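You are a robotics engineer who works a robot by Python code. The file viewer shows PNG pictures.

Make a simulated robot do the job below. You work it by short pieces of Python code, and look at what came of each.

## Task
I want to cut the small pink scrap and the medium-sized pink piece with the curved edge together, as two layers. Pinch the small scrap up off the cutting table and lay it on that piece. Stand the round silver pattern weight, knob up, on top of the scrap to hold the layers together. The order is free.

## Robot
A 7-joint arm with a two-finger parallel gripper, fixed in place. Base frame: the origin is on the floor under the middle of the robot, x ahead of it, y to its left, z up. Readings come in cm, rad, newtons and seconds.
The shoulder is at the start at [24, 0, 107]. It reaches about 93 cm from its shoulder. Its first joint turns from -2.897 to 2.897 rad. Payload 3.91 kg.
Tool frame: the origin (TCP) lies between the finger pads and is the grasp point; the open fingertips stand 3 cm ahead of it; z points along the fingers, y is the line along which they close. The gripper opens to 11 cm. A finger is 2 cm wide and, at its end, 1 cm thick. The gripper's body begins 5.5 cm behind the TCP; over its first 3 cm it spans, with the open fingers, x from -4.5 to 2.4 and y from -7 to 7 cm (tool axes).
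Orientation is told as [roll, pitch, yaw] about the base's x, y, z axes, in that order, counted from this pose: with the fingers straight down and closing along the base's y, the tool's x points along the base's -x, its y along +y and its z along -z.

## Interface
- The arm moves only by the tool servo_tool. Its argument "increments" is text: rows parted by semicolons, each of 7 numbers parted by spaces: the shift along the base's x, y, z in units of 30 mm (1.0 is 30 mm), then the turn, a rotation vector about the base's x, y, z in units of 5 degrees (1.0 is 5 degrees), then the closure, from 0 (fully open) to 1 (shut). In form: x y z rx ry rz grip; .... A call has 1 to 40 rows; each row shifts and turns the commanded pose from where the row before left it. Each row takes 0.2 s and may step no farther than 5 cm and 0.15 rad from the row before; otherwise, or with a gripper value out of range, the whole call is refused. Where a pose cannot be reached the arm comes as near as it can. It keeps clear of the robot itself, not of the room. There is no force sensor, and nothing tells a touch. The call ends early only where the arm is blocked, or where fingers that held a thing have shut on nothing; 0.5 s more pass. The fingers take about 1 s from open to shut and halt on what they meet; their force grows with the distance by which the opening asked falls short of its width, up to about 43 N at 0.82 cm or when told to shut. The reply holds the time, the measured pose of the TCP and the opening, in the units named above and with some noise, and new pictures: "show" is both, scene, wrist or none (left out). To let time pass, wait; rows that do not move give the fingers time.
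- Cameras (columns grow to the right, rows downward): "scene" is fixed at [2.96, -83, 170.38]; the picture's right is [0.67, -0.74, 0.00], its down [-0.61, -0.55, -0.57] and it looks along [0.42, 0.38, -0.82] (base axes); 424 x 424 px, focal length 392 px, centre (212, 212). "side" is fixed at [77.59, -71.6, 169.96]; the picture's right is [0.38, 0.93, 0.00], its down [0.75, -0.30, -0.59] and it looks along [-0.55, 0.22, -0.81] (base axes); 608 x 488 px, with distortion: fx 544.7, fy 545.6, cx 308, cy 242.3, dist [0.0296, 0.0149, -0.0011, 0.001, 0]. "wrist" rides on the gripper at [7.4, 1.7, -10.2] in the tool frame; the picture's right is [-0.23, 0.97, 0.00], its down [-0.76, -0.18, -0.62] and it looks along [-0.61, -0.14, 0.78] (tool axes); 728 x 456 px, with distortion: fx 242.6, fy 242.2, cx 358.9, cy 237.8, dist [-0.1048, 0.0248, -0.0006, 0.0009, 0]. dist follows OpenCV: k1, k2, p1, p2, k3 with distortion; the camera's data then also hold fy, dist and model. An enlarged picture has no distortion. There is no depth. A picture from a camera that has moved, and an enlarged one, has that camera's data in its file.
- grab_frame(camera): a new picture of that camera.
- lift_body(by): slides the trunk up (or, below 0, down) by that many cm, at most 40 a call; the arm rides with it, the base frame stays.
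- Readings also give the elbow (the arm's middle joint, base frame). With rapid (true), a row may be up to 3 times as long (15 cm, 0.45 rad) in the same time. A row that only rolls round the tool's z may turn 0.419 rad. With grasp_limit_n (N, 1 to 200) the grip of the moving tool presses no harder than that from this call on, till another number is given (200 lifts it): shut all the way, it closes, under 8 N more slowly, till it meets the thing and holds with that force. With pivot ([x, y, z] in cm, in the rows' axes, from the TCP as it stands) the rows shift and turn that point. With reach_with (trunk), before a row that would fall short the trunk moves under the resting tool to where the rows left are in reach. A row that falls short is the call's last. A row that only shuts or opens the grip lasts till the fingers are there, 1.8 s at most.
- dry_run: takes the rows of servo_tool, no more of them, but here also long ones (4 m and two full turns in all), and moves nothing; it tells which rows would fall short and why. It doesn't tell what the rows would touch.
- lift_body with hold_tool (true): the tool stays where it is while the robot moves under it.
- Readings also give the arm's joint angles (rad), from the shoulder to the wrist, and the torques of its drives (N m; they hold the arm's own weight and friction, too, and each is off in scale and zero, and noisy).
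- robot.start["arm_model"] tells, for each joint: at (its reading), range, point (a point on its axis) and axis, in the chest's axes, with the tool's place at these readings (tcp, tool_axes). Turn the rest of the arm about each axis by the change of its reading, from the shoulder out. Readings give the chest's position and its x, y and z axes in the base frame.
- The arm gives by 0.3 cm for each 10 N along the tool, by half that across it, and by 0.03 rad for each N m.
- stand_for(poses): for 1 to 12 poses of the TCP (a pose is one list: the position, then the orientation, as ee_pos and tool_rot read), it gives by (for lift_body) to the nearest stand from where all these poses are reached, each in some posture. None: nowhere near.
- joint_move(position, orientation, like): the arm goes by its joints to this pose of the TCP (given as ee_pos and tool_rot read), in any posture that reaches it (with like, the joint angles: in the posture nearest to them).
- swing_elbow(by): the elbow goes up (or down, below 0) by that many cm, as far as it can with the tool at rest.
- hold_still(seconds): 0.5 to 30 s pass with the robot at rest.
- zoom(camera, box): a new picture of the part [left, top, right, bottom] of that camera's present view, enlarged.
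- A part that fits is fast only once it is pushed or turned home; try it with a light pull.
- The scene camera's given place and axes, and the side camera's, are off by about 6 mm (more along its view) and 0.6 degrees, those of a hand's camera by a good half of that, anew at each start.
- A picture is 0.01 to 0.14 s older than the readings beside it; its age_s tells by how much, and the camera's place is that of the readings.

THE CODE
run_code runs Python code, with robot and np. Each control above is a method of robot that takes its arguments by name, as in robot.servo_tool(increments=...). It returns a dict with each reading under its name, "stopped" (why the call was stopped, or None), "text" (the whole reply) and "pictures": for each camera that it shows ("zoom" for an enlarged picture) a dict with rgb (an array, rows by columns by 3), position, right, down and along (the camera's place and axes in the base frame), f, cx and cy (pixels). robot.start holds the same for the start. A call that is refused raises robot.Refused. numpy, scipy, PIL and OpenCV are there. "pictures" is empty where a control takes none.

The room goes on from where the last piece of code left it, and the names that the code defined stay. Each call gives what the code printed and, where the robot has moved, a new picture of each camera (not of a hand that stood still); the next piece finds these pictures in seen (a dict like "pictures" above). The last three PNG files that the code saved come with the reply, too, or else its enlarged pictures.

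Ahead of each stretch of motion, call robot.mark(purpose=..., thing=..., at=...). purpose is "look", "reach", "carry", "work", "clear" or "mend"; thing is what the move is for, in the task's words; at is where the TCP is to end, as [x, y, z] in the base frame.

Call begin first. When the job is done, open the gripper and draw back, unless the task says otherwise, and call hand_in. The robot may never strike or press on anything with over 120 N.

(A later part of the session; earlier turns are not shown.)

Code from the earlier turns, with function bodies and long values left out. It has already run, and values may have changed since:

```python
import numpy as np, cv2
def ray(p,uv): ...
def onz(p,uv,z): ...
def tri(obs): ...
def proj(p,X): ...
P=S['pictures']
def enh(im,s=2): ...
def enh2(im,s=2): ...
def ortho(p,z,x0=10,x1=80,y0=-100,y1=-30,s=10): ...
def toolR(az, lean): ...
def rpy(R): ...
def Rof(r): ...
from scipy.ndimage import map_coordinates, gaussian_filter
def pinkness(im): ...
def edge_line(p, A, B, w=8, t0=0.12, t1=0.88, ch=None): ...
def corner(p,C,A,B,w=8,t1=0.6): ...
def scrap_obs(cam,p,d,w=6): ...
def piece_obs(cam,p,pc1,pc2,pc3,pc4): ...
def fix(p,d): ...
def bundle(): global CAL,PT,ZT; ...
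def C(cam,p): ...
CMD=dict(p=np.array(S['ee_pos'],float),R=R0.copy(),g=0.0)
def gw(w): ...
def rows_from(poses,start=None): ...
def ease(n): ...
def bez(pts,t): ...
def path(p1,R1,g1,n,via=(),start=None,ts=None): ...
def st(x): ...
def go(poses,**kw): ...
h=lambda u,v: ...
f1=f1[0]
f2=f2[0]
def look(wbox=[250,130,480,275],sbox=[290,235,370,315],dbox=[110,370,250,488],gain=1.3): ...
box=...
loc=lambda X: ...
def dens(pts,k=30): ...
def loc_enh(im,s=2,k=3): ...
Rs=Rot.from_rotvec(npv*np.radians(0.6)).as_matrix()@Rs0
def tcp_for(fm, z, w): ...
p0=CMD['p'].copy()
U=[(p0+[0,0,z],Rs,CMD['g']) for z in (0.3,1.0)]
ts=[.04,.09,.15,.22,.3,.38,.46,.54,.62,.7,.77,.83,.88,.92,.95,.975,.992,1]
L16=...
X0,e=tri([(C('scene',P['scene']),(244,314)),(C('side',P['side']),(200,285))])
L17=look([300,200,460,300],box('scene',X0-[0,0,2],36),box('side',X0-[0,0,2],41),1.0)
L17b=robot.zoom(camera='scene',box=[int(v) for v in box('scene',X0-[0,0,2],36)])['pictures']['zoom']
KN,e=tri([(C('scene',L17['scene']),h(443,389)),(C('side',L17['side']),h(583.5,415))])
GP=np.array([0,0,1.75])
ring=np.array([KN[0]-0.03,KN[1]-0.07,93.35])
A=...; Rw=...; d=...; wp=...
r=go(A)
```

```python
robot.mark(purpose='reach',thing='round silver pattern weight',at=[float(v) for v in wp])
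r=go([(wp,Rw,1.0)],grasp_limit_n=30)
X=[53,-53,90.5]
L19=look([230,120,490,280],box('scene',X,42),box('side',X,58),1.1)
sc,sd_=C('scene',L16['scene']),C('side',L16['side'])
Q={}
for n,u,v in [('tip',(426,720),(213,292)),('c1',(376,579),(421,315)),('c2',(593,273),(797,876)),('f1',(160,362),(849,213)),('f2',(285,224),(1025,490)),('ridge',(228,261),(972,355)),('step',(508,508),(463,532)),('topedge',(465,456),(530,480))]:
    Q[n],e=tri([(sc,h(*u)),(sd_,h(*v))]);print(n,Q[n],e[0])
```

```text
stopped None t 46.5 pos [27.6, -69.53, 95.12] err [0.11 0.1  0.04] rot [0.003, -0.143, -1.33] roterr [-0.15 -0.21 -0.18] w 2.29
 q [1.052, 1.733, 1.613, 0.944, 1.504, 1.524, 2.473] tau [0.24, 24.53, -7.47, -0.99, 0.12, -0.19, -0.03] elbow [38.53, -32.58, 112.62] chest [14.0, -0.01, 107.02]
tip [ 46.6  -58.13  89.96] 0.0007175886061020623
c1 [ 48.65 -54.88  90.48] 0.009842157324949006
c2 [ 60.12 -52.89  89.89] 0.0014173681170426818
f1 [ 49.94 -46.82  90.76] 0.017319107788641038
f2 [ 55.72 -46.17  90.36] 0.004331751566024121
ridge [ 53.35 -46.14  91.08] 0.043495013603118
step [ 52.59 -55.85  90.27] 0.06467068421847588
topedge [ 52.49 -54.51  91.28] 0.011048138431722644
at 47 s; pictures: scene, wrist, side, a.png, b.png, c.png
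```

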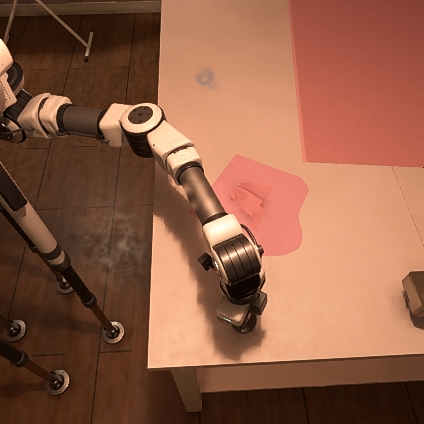

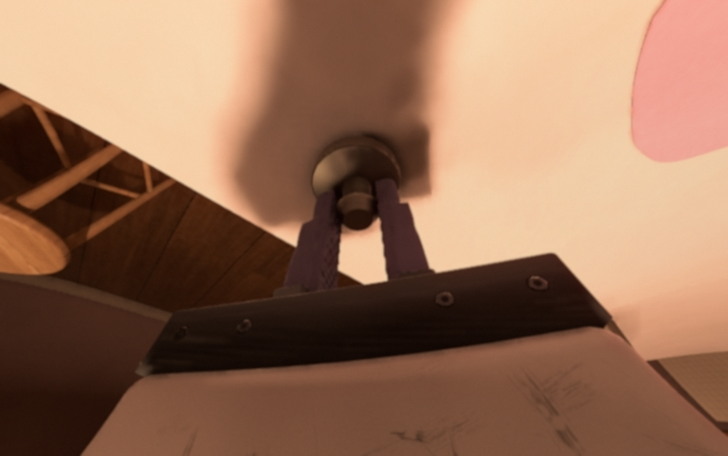

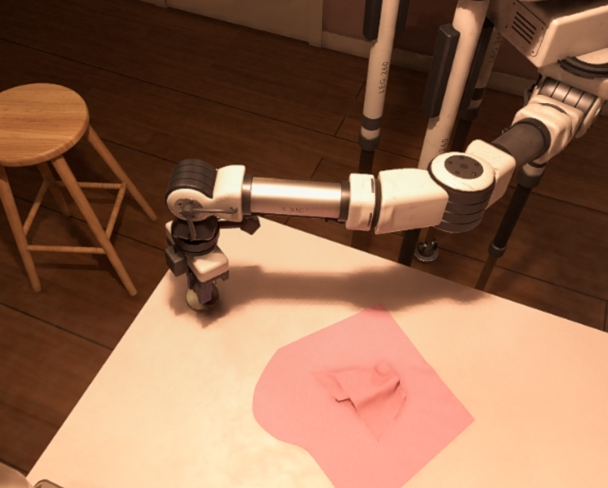

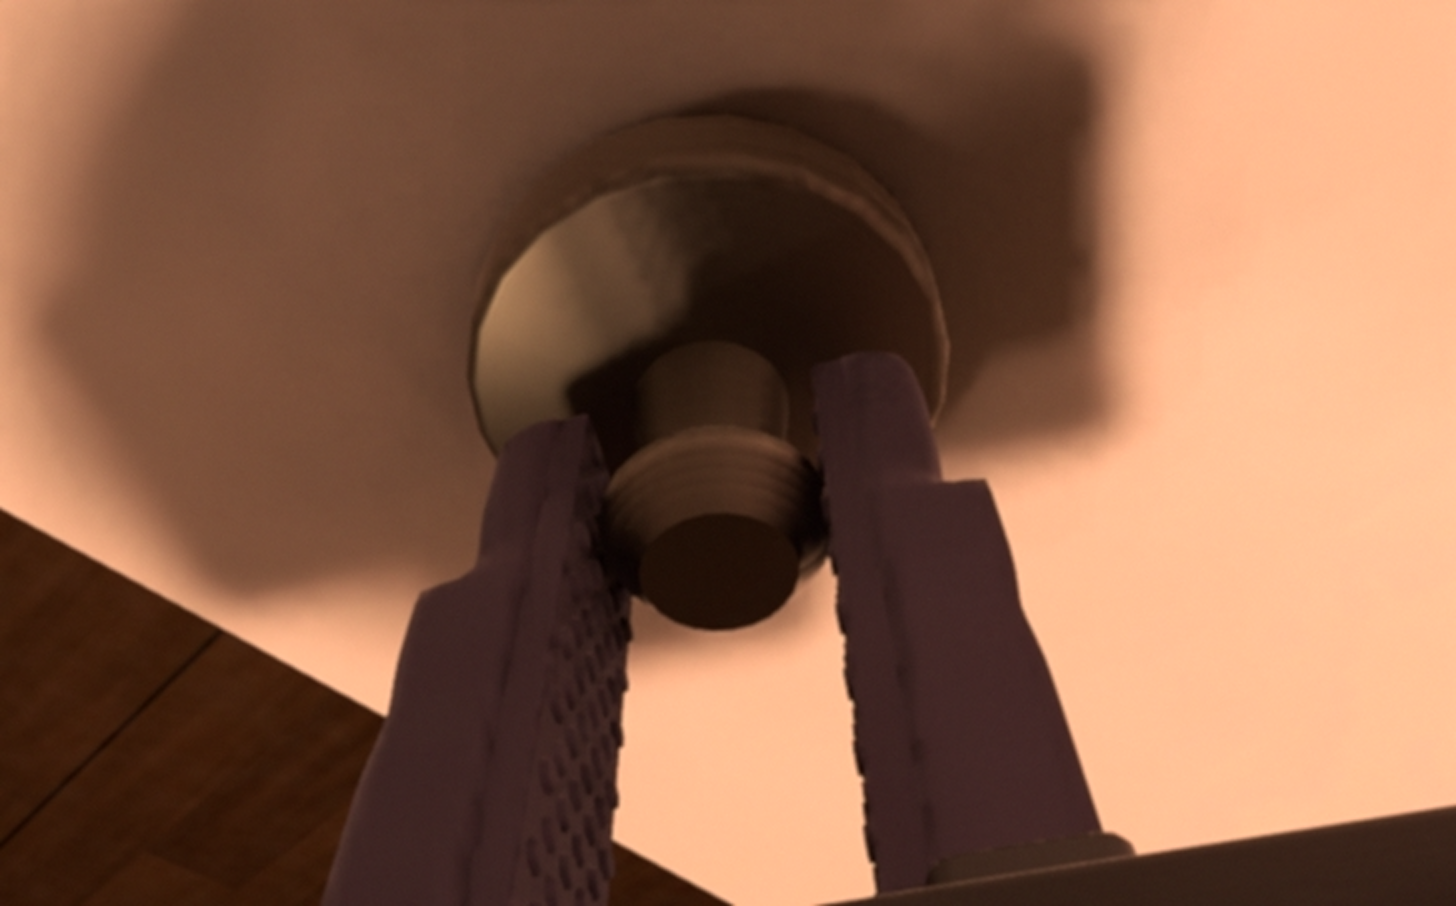

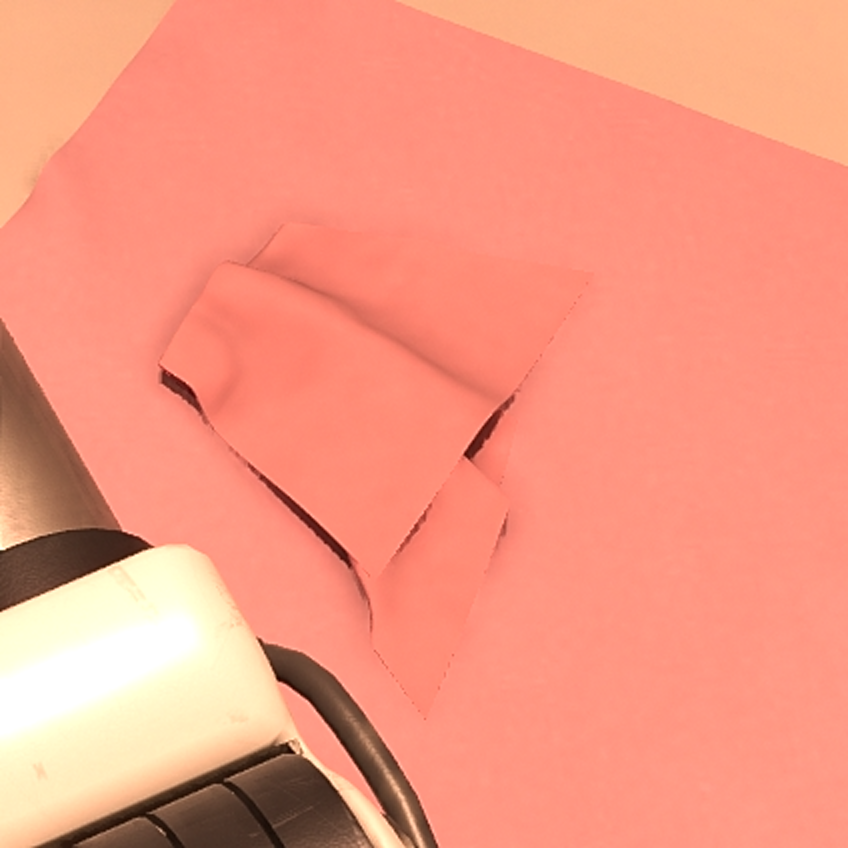

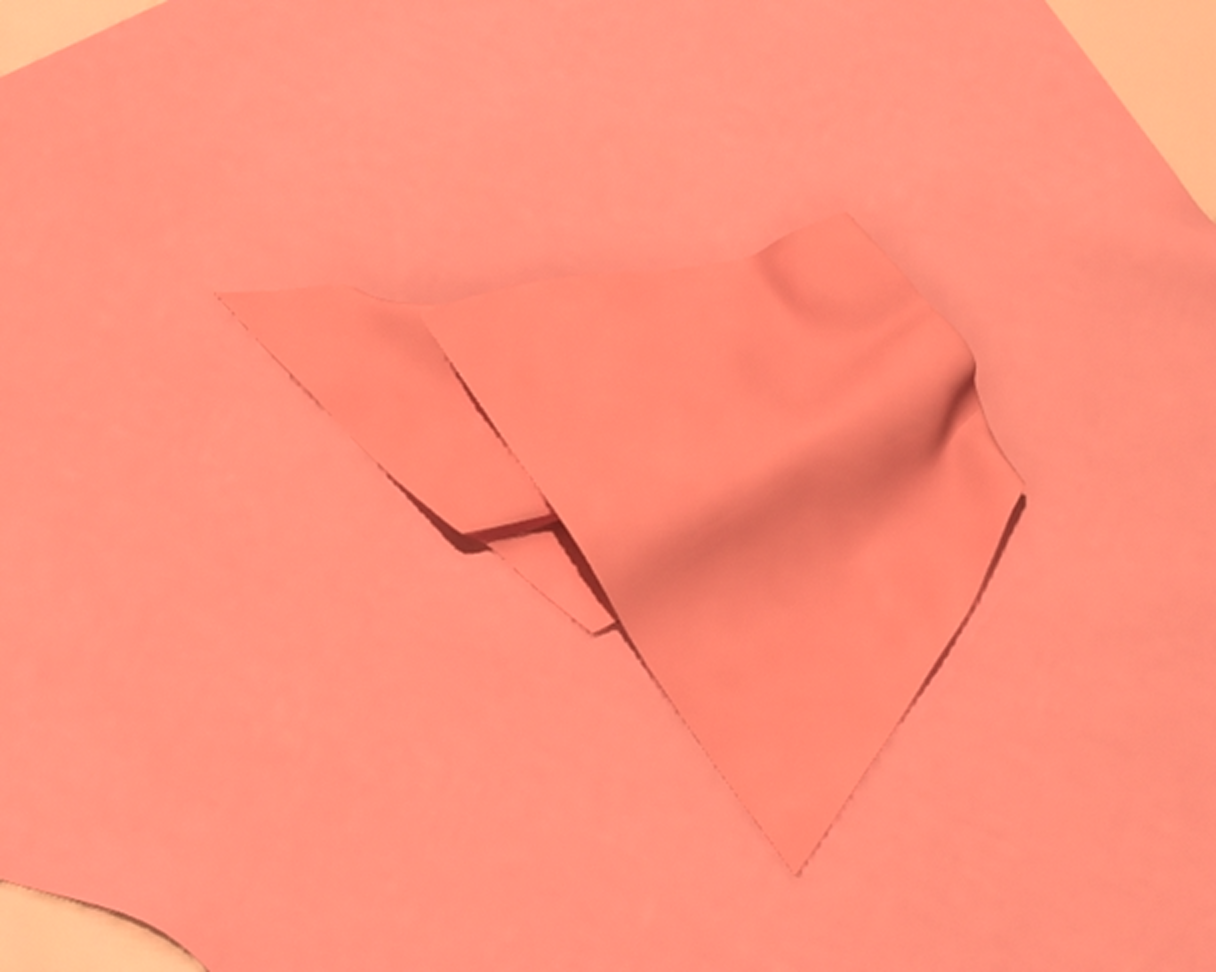

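```python
Rw2=toolR(-68,8)
ring2=np.array([53.05,-50.8,93.35+0.15]);wp2=ring2-Rw2@GP
hv=wp2+[0,0,2.6]
A=path(hv,Rw2,1.0,16,via=[wp+[0.3,0.5,7.5],hv+[-1,-0.8,6]])
d=robot.dry_run(increments=rows_from(A+path(wp2,Rw2,1,5,start=st(A[-1]))));print(d['text'])
if 'every row is in reach' in d['text']:
    robot.mark(purpose='carry',thing='round silver pattern weight',at=[float(v) for v in wp2])
    r=go(A)
    L20=look([210,60,510,250],box('scene',X,42),box('side',X,58),1.2)
```

```text
every row is in reach
stopped None t 50.2 pos [52.99, -50.44, 97.98] err [0.03 0.13 0.15] rot [-0.002, -0.14, -1.191] roterr [-0.06  0.1  -0.26] w 2.29
 q [0.253, 1.778, 1.494, 1.541, 1.445, 1.538, 2.524] tau [0.28, 20.73, -10.16, -1.91, 0.25, -0.23, 0.02] elbow [57.37, -12.17, 114.52] chest [14.01, -0.02, 107.02]
at 50 s; pictures: scene, wrist, side, a.png, b.png, c.png
```

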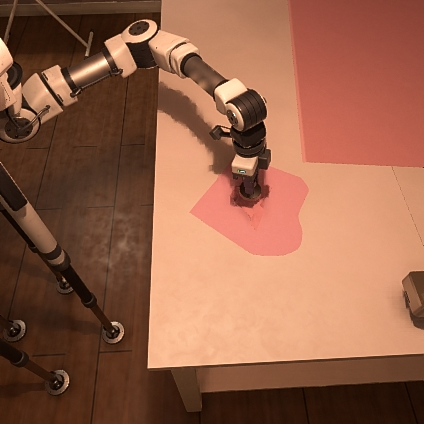

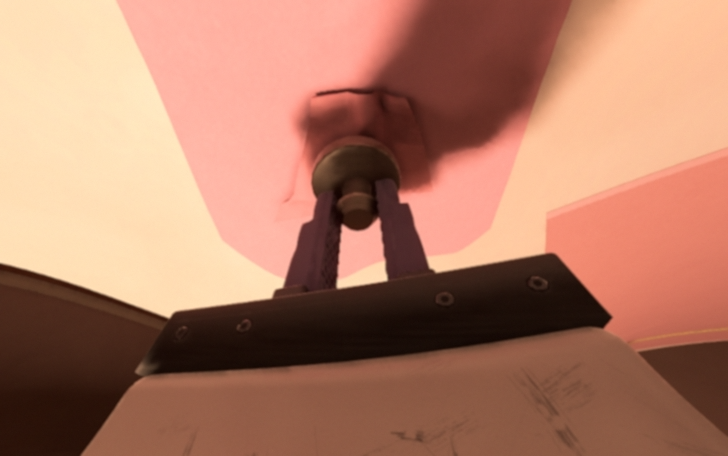

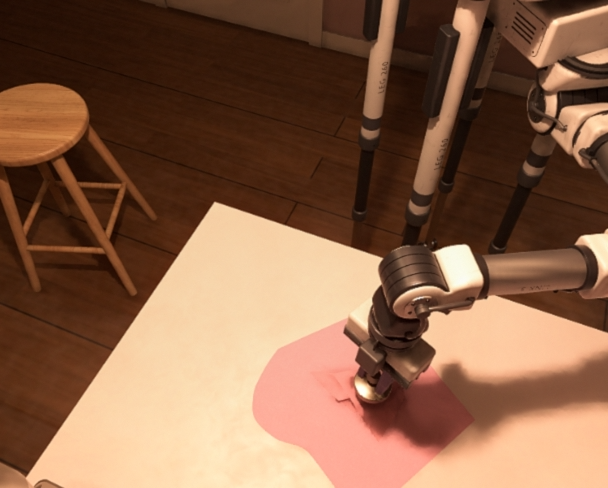

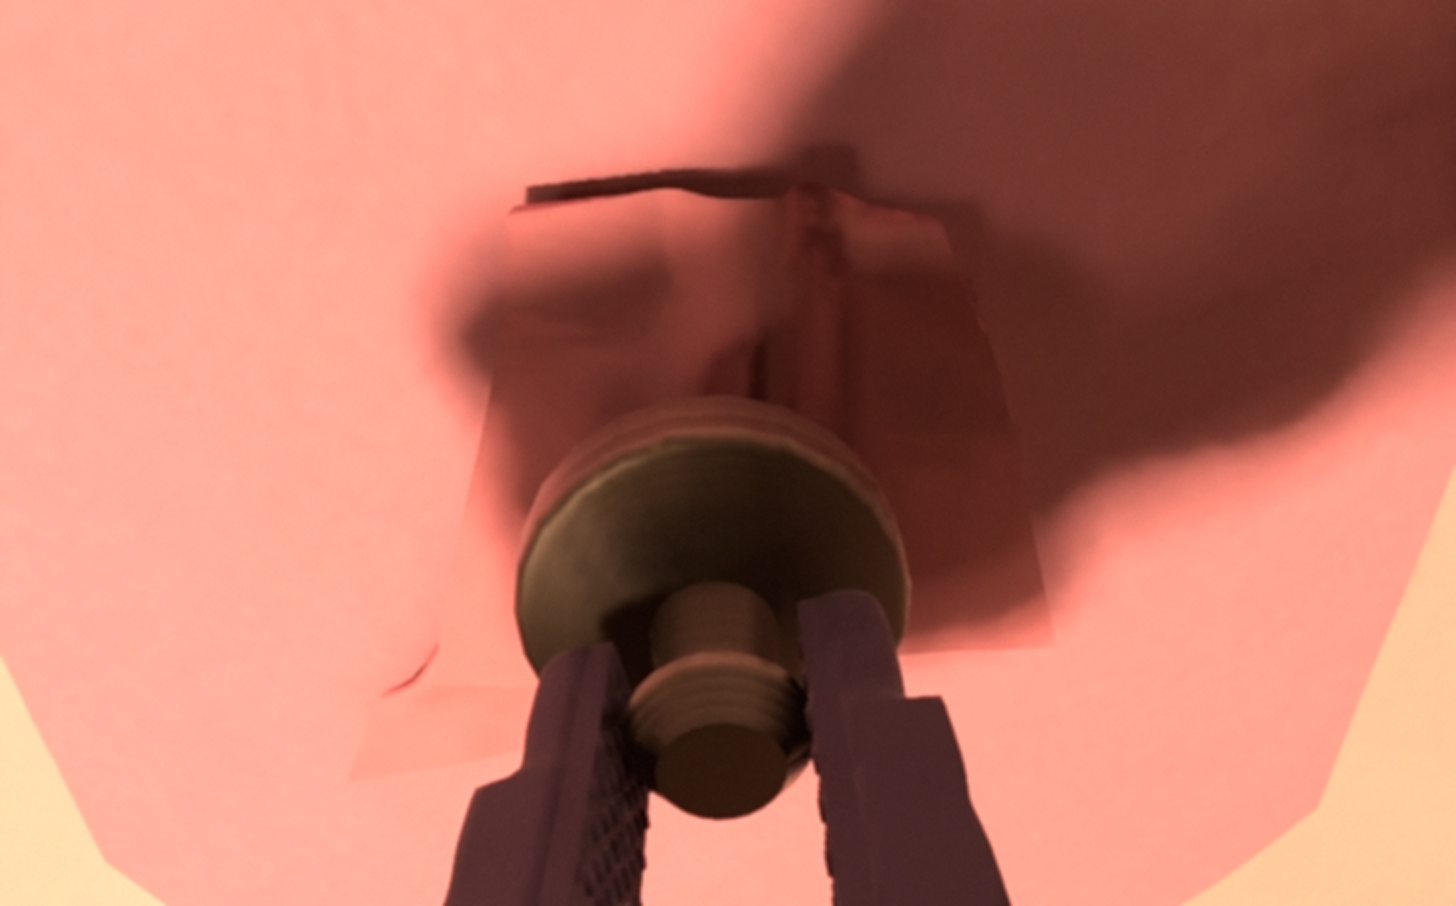

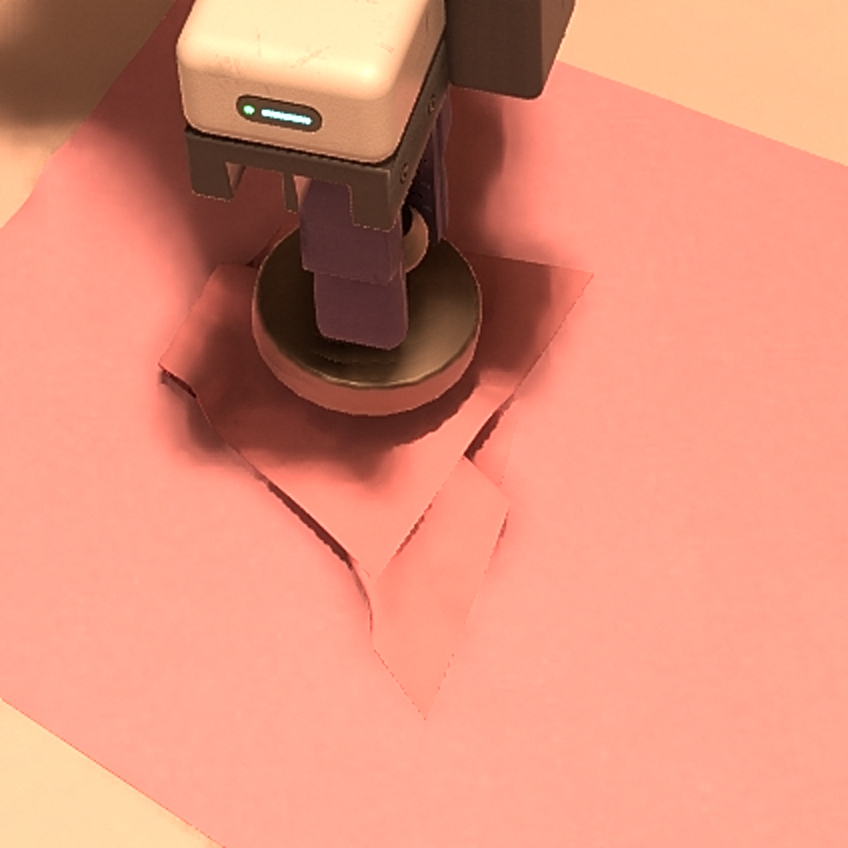

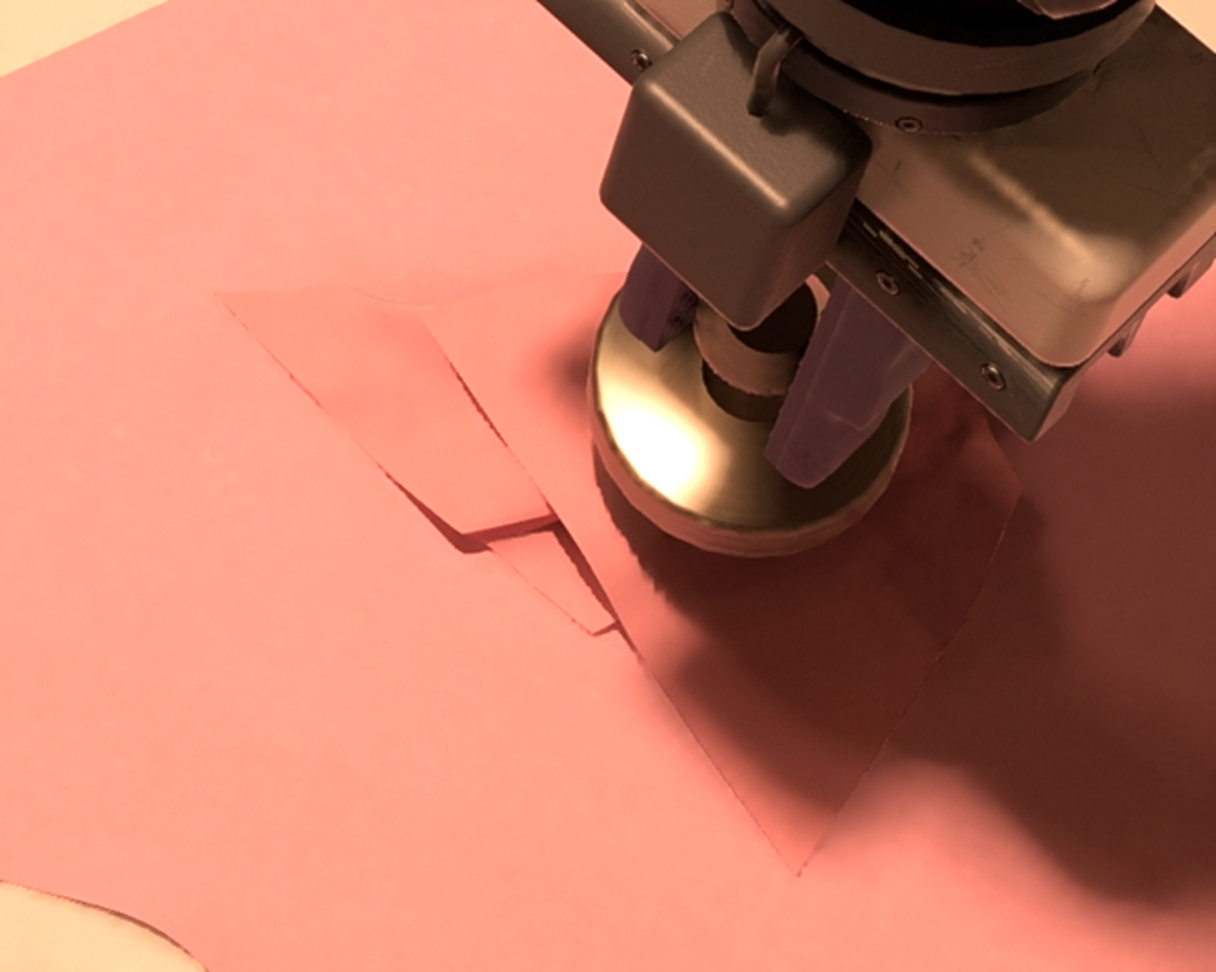

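```python
wp3=wp2+[-0.35,0.05,-0.1]
robot.mark(purpose='carry',thing='round silver pattern weight',at=[float(v) for v in wp3])
r=go(path(wp3,Rw2,1.0,8,via=[wp2+[0.35,0,1.0]]))
L21=look([210,60,510,250],box('scene',X,42),box('side',X,58),1.2)
```

```text
stopped None t 52.0 pos [52.81, -50.49, 95.24] err [0.2  0.03 0.11] rot [-0.002, -0.14, -1.19] roterr [-0.06  0.1  -0.2 ] w 2.29
 q [0.25, 1.747, 1.527, 1.567, 1.477, 1.501, 2.508] tau [0.69, 20.3, -9.3, -0.86, -0.07, -0.09, -0.06] elbow [57.39, -12.36, 113.42] chest [14.0, -0.01, 107.02]
at 52 s; pictures: scene, wrist, side, a.png, b.png, c.png
```

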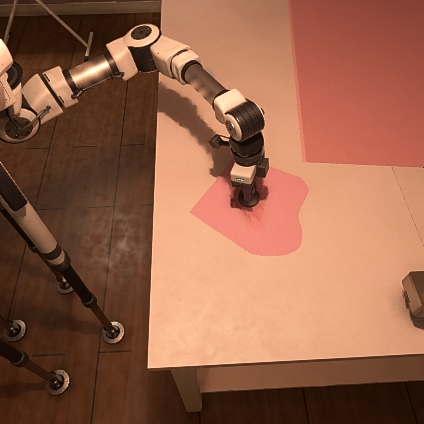

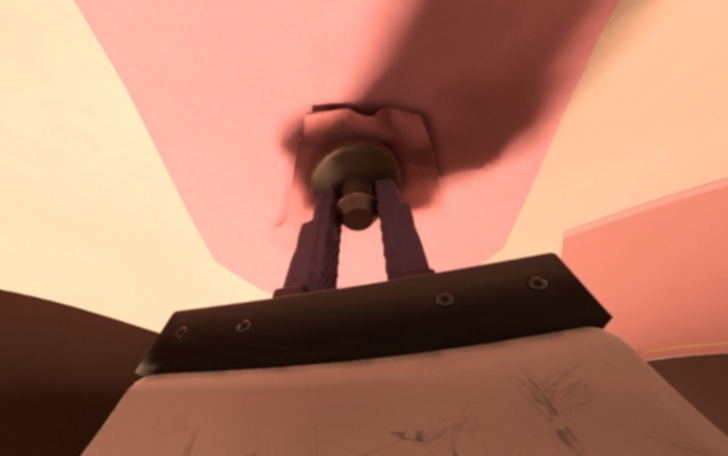

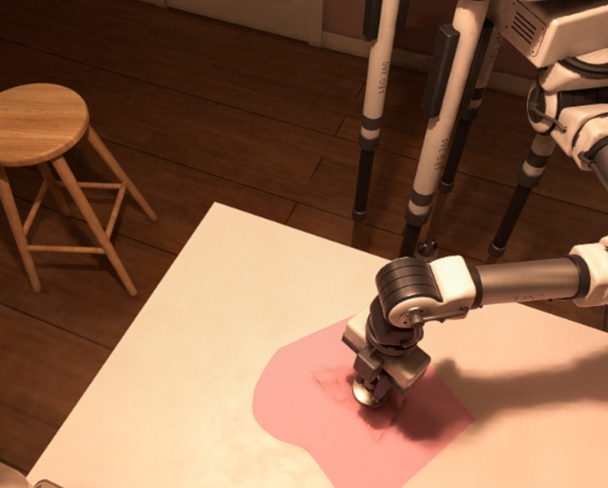

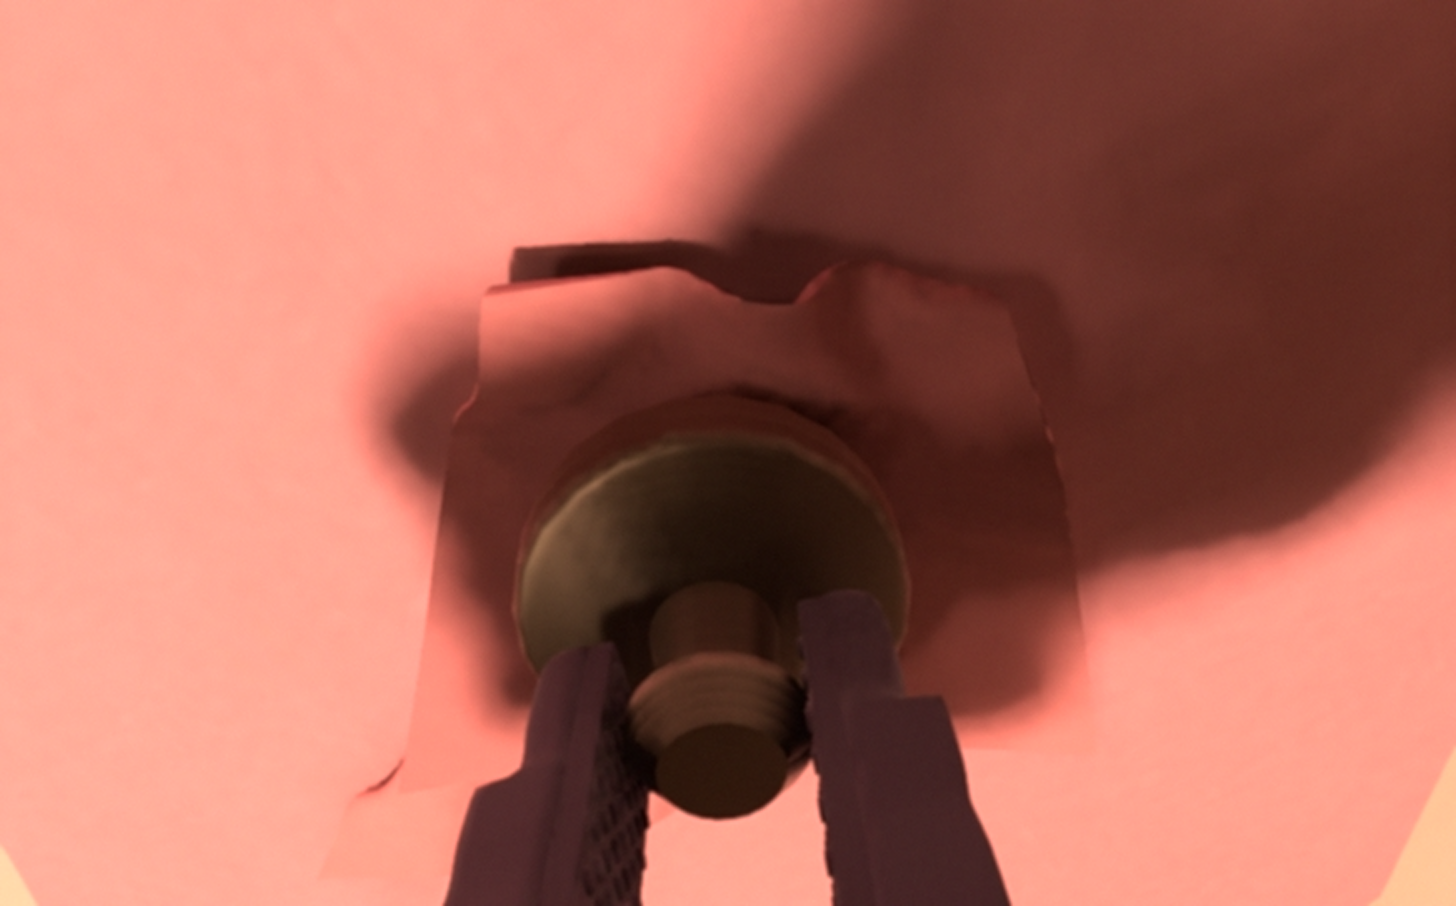

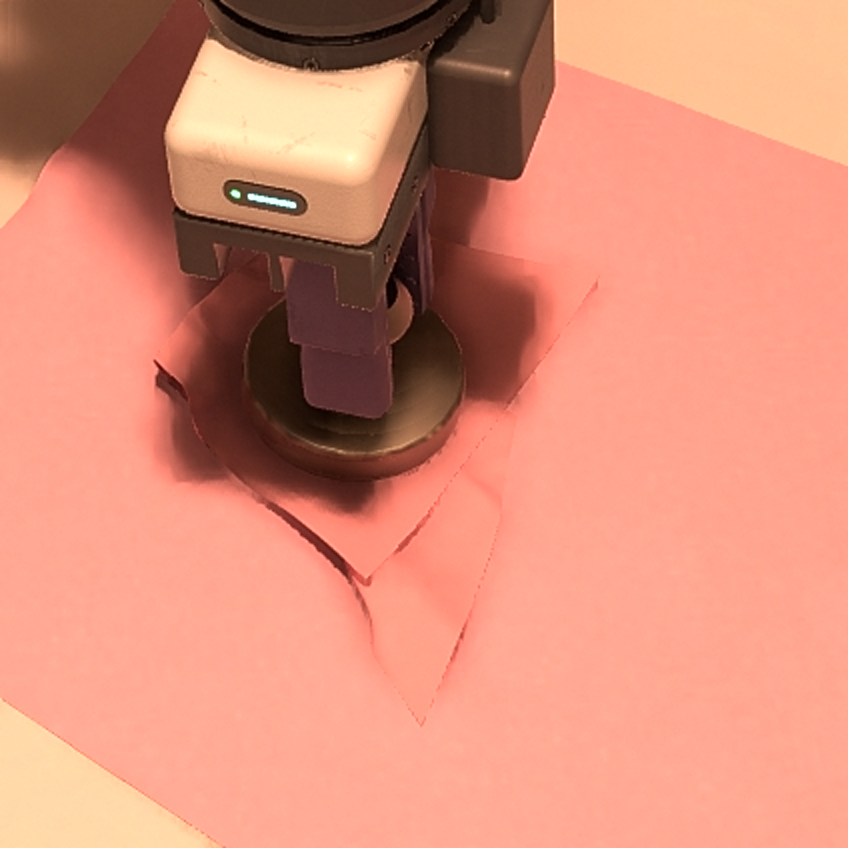

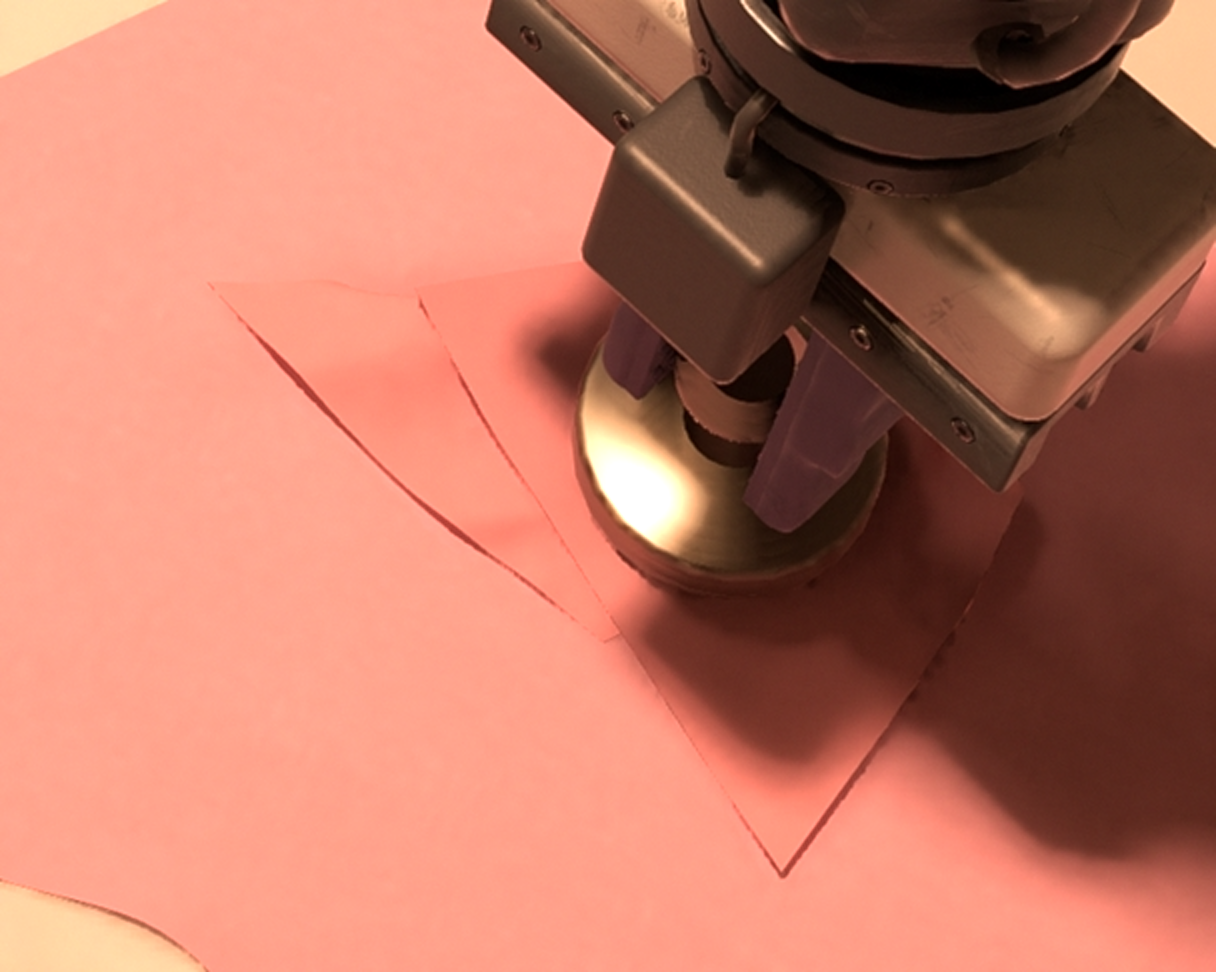

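```python
p0=CMD['p'].copy()+[0,0,-0.12]
endp=np.array([44.,-38.,113.])
O=[(p0,Rw2,1.0),(p0,Rw2,gw(5.5))]
O+=path(endp,toolR(-58,4),0.0,12,start=st(O[-1]),via=[p0+[0,0.5,13]])
d=robot.dry_run(increments=rows_from(O));print(d['text'])
if 'every row is in reach' in d['text']:
    robot.mark(purpose='clear',thing='round silver pattern weight',at=[float(v) for v in endp])
    r=go(O)
    L22=look([230,70,450,210],box('scene',X,42),box('side',X,58),1.05)
```

```text
every row is in reach
stopped None t 55.9 pos [44.0, -37.95, 113.03] err [0.   0.05 0.03] rot [-0.001, -0.069, -1.016] roterr [ 0.01  0.07 -0.22] w 10.92
 q [0.042, 1.991, 1.161, 1.841, 1.101, 1.778, 2.131] tau [-0.04, 14.35, -8.15, -3.12, 0.03, -0.1, -0.05] elbow [56.0, -4.69, 122.75] chest [14.03, 0.08, 106.99]
at 56 s; pictures: scene, wrist, side, a.png, b.png, c.png
```

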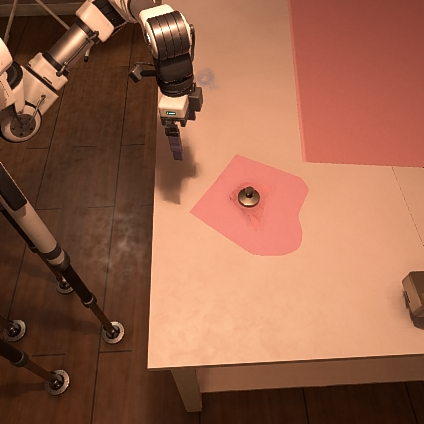

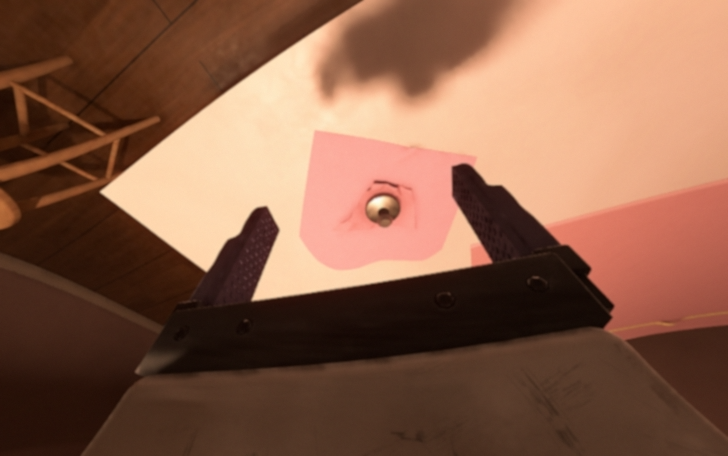

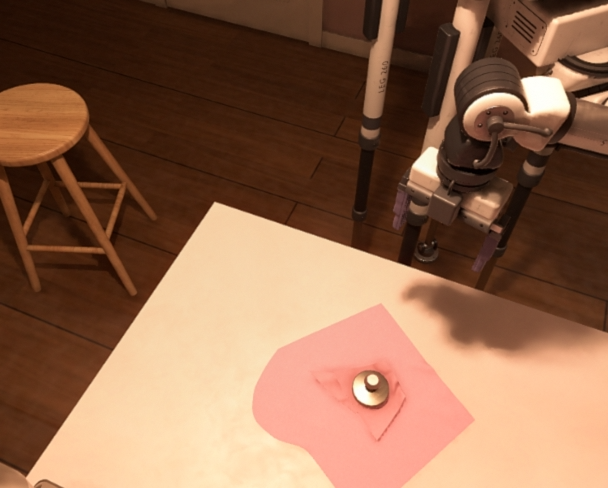

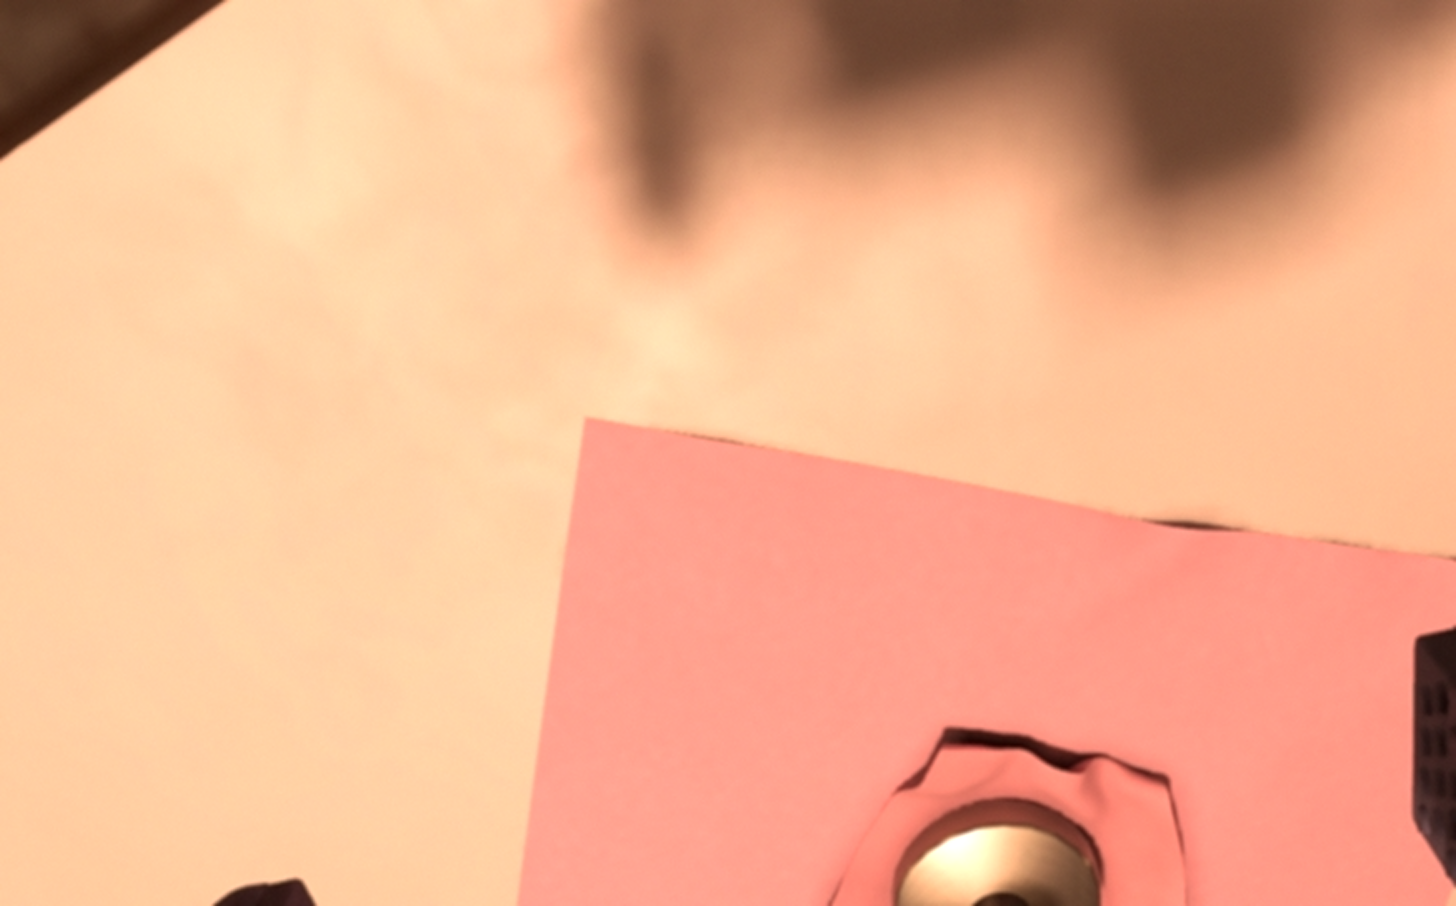

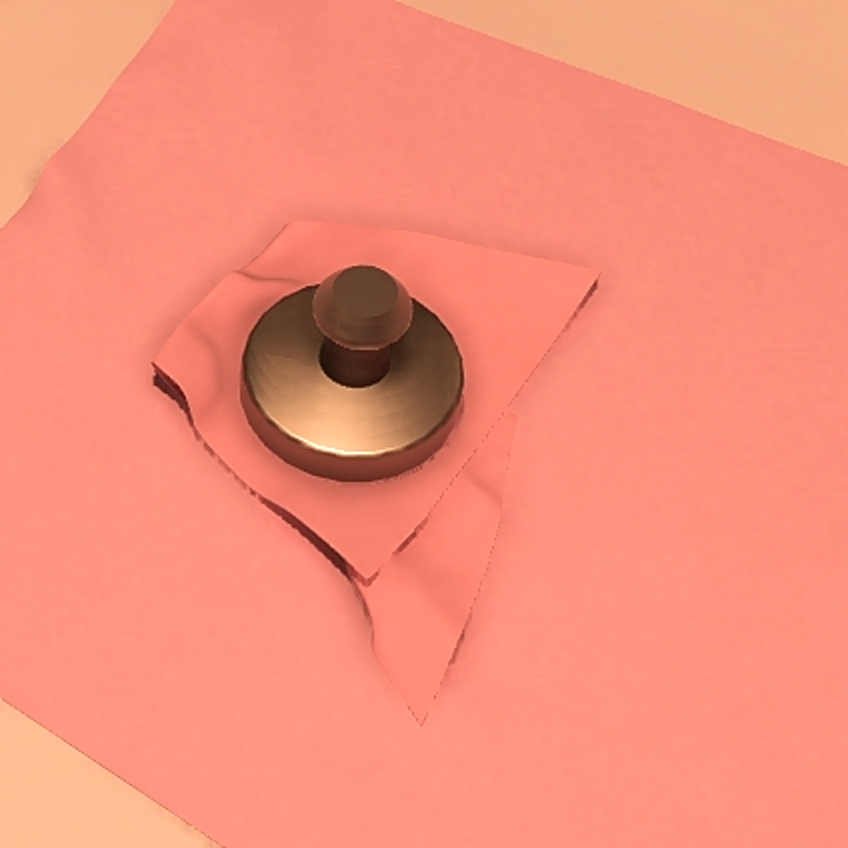

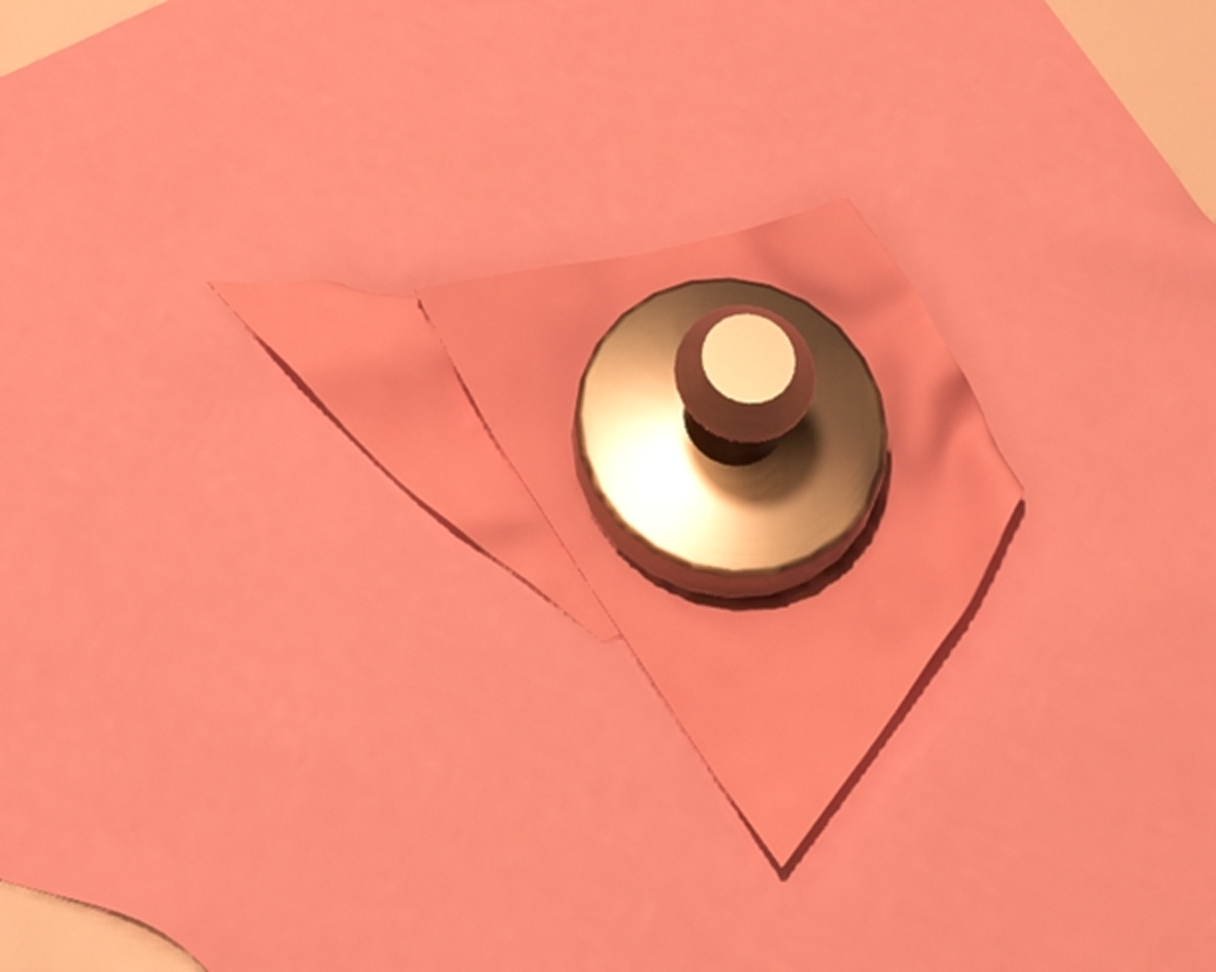

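```python
sc,sd_=C('scene',L22['scene']),C('side',L22['side'])
Q={}
for n,u,v in [('knob',(364,292),(748,358)),('rimcentre',(353,369),(732,426)),('tip',(421,725),(207,282)),('c1',(367,580),(415,290)),('f1',(151,363),(849,197)),('f2',(291,222),(1025,491)),('c2',(603,269),(783,868)),('n2',(510,410),(620,635))]:
    Q[n],e=tri([(sc,h(*u)),(sd_,h(*v))]);print(n,Q[n],round(e[0],2))
print('footprint now',cv2.contourArea(np.array([Q[k][:2] for k in ['tip','c1','f1','f2','c2','n2']],np.float32)),'start',cv2.contourArea(np.array([x[:2] for x in [PT['tip'],PT['n1'],PT['c1'],f1,f2,PT['c2'],PT['n2']]],np.float32)))
for n,u,v in [('pc1',(190,212),(381,304)),('pc2',(236,155),(474,420))]:
    print(n,'moved',tri([(C('scene',P['scene']),u),(C('side',P['side']),v)])[0]-PT[n])
```

```text
knob [ 52.87 -50.71  94.21] 0.0
rimcentre [ 52.87 -50.68  91.02] 0.01
tip [ 46.39 -58.15  90.  ] 0.01
c1 [ 48.3  -54.85  90.81] 0.01
f1 [ 49.7  -46.71  90.87] 0.02
f2 [ 55.78 -46.27  90.5 ] 0.04
c2 [ 60.03 -53.18  90.42] 0.01
n2 [ 55.22 -53.95  89.91] 0.04
footprint now 79.58530612072354 start 94.00686212482105
pc1 moved [-0.19 -0.24 -0.01]
pc2 moved [-0.55 -1.1  -0.3 ]
at 56 s; pictures: none, as the robot has not moved
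```

Request:
hand_in()

```text
Handed in.
```

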